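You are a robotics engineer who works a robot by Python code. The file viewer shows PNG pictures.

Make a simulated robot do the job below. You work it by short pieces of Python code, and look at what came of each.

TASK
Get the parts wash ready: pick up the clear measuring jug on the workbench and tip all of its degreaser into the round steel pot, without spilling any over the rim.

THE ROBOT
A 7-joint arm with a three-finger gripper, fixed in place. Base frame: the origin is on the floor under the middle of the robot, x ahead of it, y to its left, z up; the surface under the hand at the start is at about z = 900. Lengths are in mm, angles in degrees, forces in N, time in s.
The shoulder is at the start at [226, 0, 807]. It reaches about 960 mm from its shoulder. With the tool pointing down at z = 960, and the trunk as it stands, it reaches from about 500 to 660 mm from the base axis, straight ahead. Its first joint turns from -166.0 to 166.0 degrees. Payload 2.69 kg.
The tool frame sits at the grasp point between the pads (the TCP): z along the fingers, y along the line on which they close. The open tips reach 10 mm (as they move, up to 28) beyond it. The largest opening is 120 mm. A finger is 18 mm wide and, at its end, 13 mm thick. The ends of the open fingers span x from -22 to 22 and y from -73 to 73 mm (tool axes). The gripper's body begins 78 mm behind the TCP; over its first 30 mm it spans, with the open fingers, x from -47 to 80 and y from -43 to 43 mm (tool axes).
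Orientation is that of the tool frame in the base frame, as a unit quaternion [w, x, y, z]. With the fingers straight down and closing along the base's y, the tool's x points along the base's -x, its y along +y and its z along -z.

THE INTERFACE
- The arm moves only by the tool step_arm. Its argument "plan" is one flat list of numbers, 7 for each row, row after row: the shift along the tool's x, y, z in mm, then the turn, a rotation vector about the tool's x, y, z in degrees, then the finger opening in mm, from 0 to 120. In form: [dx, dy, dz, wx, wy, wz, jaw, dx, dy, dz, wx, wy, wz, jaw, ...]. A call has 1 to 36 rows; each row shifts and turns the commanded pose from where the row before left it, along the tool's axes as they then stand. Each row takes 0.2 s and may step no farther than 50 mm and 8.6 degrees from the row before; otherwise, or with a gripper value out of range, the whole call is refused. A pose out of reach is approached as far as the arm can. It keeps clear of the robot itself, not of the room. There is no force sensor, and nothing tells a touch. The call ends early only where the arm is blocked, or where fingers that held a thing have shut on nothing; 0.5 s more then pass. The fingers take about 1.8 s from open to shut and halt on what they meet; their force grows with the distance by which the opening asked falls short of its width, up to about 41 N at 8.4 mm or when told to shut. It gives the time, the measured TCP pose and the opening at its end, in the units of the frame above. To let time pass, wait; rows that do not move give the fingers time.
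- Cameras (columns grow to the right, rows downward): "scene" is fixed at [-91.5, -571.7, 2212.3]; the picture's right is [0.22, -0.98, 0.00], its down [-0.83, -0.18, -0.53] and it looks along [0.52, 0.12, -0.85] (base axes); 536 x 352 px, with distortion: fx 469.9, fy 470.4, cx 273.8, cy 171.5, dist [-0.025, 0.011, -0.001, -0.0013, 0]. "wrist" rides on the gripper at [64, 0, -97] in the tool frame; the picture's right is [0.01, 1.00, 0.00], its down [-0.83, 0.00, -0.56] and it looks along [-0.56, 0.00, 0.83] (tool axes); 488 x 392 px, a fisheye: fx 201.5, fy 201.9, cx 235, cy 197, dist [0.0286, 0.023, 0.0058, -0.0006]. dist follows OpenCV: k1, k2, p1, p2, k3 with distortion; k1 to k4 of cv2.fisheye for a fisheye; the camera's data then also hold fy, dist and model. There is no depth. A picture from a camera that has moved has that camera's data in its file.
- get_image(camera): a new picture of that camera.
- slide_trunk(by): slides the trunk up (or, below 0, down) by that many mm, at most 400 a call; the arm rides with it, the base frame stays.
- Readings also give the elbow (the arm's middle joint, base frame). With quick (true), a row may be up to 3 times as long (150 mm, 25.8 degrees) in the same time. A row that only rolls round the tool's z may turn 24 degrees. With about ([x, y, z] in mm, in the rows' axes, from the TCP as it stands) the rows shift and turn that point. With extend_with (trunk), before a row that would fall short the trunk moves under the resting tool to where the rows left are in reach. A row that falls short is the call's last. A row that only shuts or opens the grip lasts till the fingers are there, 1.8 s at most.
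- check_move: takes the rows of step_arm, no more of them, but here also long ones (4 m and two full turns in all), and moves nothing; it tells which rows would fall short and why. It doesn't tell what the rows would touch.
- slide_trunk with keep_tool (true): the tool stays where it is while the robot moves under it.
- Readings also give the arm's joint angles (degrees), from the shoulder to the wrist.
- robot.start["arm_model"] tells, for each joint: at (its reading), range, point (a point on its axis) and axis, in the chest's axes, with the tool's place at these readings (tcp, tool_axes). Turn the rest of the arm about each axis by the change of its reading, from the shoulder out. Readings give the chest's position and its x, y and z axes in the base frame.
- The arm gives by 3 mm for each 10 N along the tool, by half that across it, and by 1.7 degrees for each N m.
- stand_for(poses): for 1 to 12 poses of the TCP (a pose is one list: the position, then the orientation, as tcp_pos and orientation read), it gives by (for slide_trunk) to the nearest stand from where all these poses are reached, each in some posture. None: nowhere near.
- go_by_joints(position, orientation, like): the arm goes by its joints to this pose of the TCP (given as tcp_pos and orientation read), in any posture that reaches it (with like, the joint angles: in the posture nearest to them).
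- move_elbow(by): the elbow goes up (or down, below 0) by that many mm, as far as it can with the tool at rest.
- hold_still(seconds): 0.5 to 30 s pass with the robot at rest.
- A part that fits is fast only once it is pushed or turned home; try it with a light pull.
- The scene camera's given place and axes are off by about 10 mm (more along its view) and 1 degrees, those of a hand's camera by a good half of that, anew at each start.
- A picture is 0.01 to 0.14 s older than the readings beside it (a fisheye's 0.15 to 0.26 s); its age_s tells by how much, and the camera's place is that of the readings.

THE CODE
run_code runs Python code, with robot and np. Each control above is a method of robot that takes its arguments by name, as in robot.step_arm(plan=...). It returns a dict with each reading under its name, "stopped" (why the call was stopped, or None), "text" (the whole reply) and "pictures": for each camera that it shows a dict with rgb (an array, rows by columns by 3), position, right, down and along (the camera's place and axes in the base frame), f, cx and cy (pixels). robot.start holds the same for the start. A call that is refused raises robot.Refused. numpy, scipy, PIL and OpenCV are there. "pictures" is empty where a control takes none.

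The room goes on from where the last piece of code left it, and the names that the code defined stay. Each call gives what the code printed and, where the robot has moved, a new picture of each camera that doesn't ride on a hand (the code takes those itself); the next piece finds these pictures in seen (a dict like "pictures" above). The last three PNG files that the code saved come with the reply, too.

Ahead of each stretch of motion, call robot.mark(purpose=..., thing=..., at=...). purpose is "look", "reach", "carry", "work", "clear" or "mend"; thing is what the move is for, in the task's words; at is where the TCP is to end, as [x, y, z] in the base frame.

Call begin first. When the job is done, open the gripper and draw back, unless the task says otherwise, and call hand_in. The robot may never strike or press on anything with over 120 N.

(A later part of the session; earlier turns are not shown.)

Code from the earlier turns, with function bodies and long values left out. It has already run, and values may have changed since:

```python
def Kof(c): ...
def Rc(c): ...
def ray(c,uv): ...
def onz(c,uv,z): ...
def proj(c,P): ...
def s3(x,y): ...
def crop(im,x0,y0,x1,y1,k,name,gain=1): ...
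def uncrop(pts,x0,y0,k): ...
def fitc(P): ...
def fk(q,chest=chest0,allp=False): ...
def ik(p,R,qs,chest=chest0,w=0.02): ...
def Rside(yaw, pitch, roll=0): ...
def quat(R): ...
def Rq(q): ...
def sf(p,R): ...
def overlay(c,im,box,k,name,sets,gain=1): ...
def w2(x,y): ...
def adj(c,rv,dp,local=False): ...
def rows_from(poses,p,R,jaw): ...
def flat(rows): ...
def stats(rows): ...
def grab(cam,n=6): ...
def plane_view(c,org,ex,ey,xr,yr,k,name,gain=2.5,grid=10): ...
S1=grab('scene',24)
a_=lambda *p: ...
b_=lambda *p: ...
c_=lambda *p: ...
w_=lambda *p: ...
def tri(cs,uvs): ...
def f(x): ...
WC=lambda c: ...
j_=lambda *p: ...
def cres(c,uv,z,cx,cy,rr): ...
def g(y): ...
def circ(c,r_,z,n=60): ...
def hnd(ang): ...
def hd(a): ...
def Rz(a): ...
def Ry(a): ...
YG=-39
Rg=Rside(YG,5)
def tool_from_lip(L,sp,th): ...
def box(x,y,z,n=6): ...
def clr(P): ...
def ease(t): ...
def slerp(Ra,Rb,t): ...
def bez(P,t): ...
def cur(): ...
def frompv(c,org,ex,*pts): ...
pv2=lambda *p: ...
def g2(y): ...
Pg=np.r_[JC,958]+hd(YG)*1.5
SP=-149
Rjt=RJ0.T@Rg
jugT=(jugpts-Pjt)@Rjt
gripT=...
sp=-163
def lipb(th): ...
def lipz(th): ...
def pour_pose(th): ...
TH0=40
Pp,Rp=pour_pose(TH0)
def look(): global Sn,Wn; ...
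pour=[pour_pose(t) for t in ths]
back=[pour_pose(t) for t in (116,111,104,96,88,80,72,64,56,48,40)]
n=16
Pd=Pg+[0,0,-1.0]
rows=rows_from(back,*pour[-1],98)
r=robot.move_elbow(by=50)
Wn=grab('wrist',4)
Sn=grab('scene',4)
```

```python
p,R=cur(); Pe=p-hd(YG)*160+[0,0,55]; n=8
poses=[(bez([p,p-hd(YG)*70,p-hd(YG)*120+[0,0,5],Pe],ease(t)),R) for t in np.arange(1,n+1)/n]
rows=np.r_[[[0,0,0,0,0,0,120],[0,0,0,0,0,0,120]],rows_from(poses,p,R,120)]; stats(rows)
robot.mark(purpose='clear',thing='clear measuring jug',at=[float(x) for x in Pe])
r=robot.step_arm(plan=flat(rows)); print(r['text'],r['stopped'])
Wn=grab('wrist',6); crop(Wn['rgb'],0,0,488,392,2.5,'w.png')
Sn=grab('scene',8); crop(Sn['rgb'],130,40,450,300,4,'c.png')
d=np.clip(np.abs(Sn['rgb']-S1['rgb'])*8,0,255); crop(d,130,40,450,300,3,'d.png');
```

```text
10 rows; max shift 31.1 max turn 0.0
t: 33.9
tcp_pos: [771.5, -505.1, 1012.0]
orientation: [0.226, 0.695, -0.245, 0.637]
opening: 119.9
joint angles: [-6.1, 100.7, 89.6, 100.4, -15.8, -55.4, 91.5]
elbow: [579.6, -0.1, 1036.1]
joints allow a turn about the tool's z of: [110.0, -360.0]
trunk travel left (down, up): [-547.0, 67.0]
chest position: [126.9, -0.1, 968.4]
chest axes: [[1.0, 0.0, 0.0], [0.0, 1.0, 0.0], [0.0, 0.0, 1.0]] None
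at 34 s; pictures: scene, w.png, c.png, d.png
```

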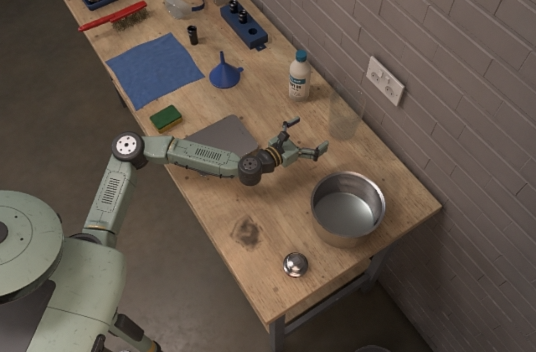

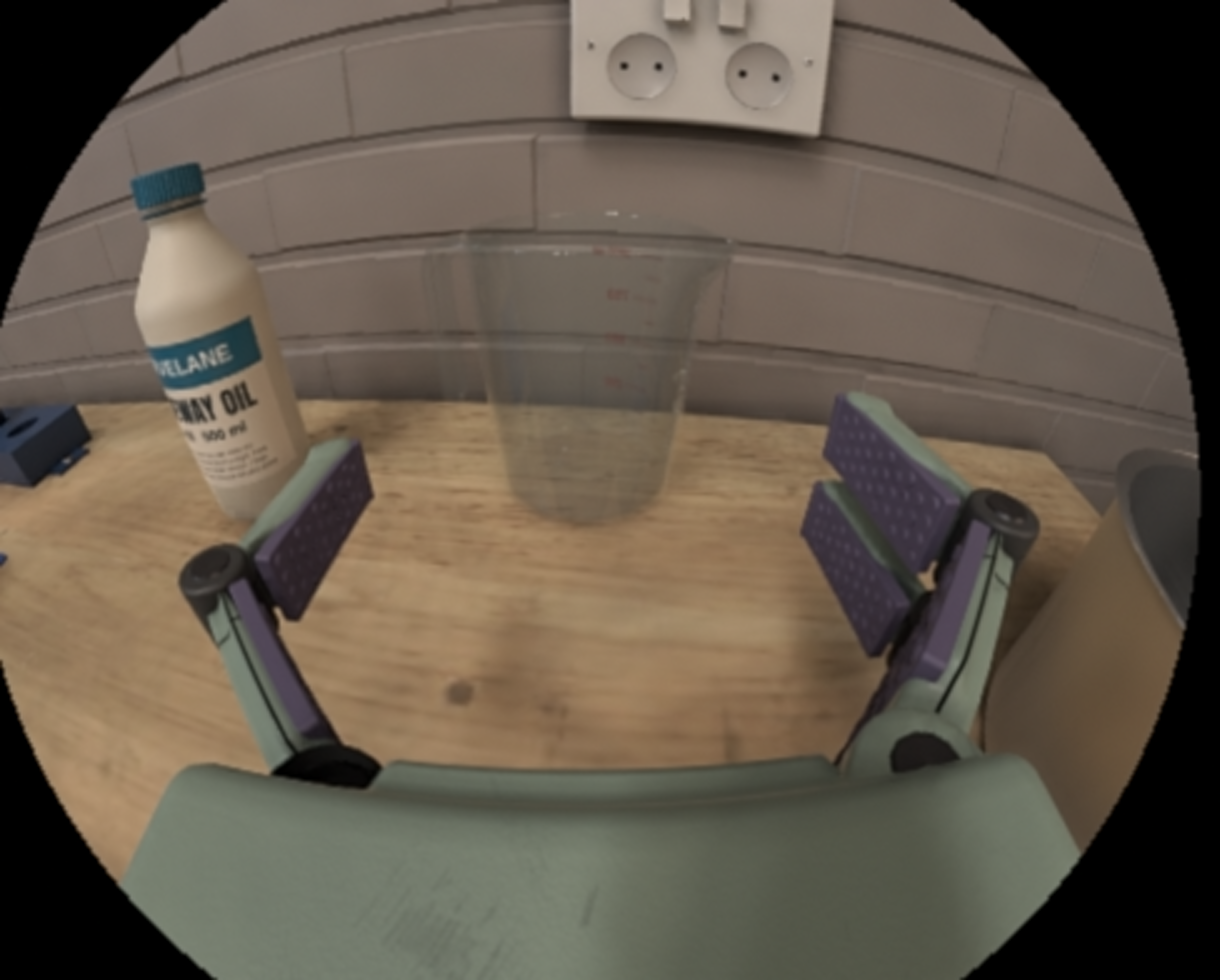

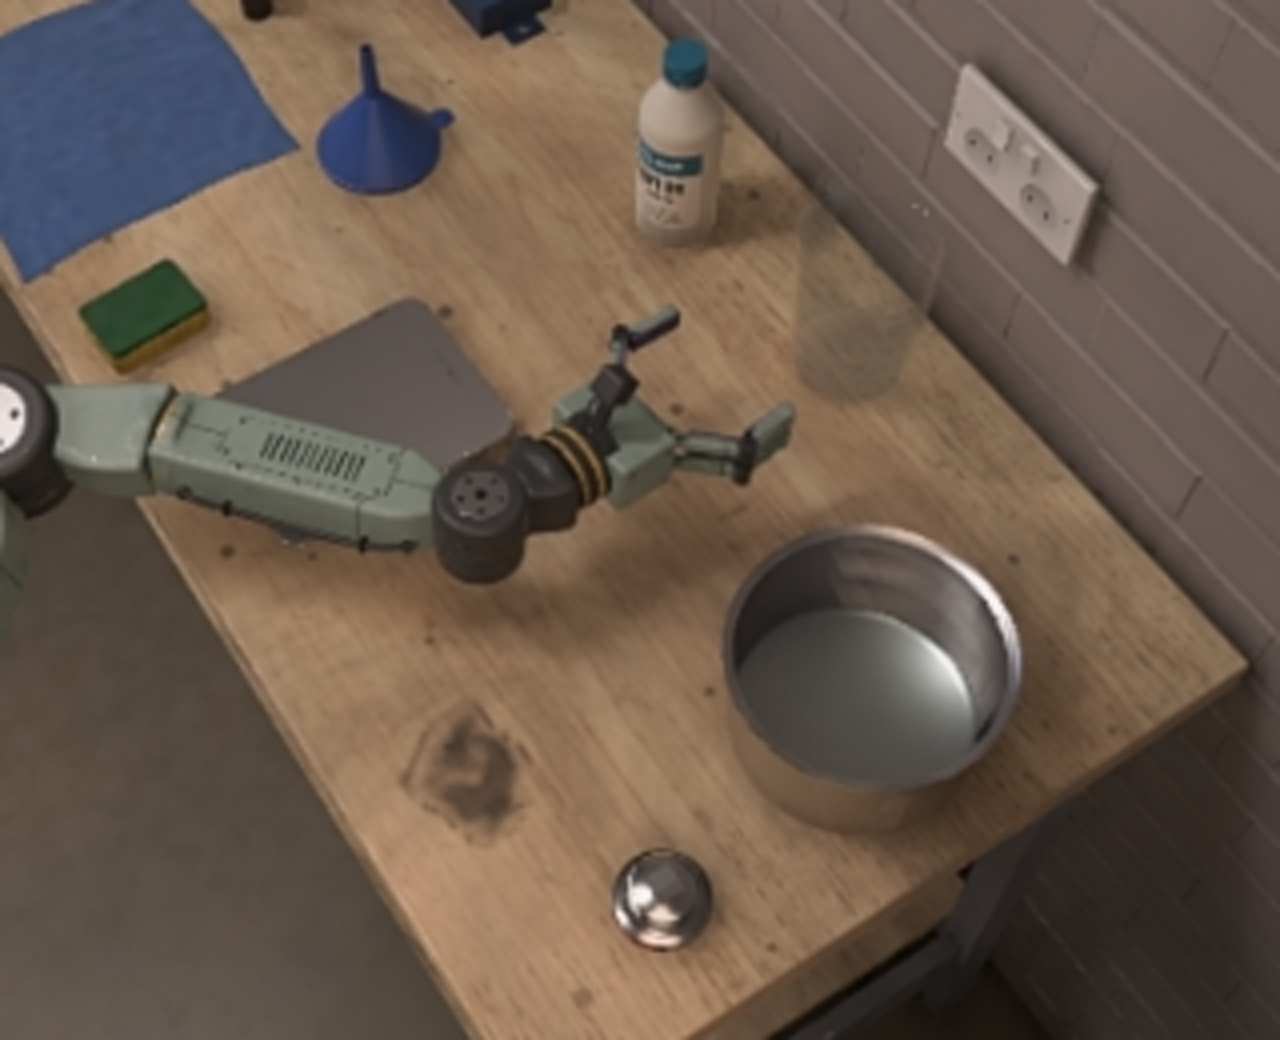

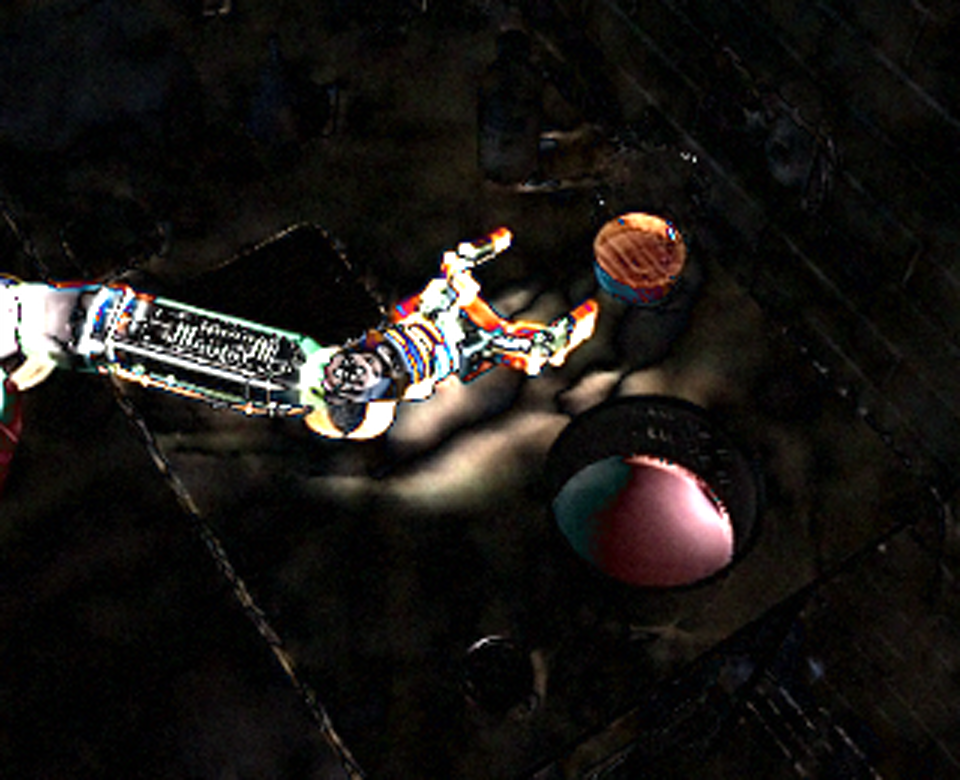

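Request:
hand_in()

```text
Handed in.
```

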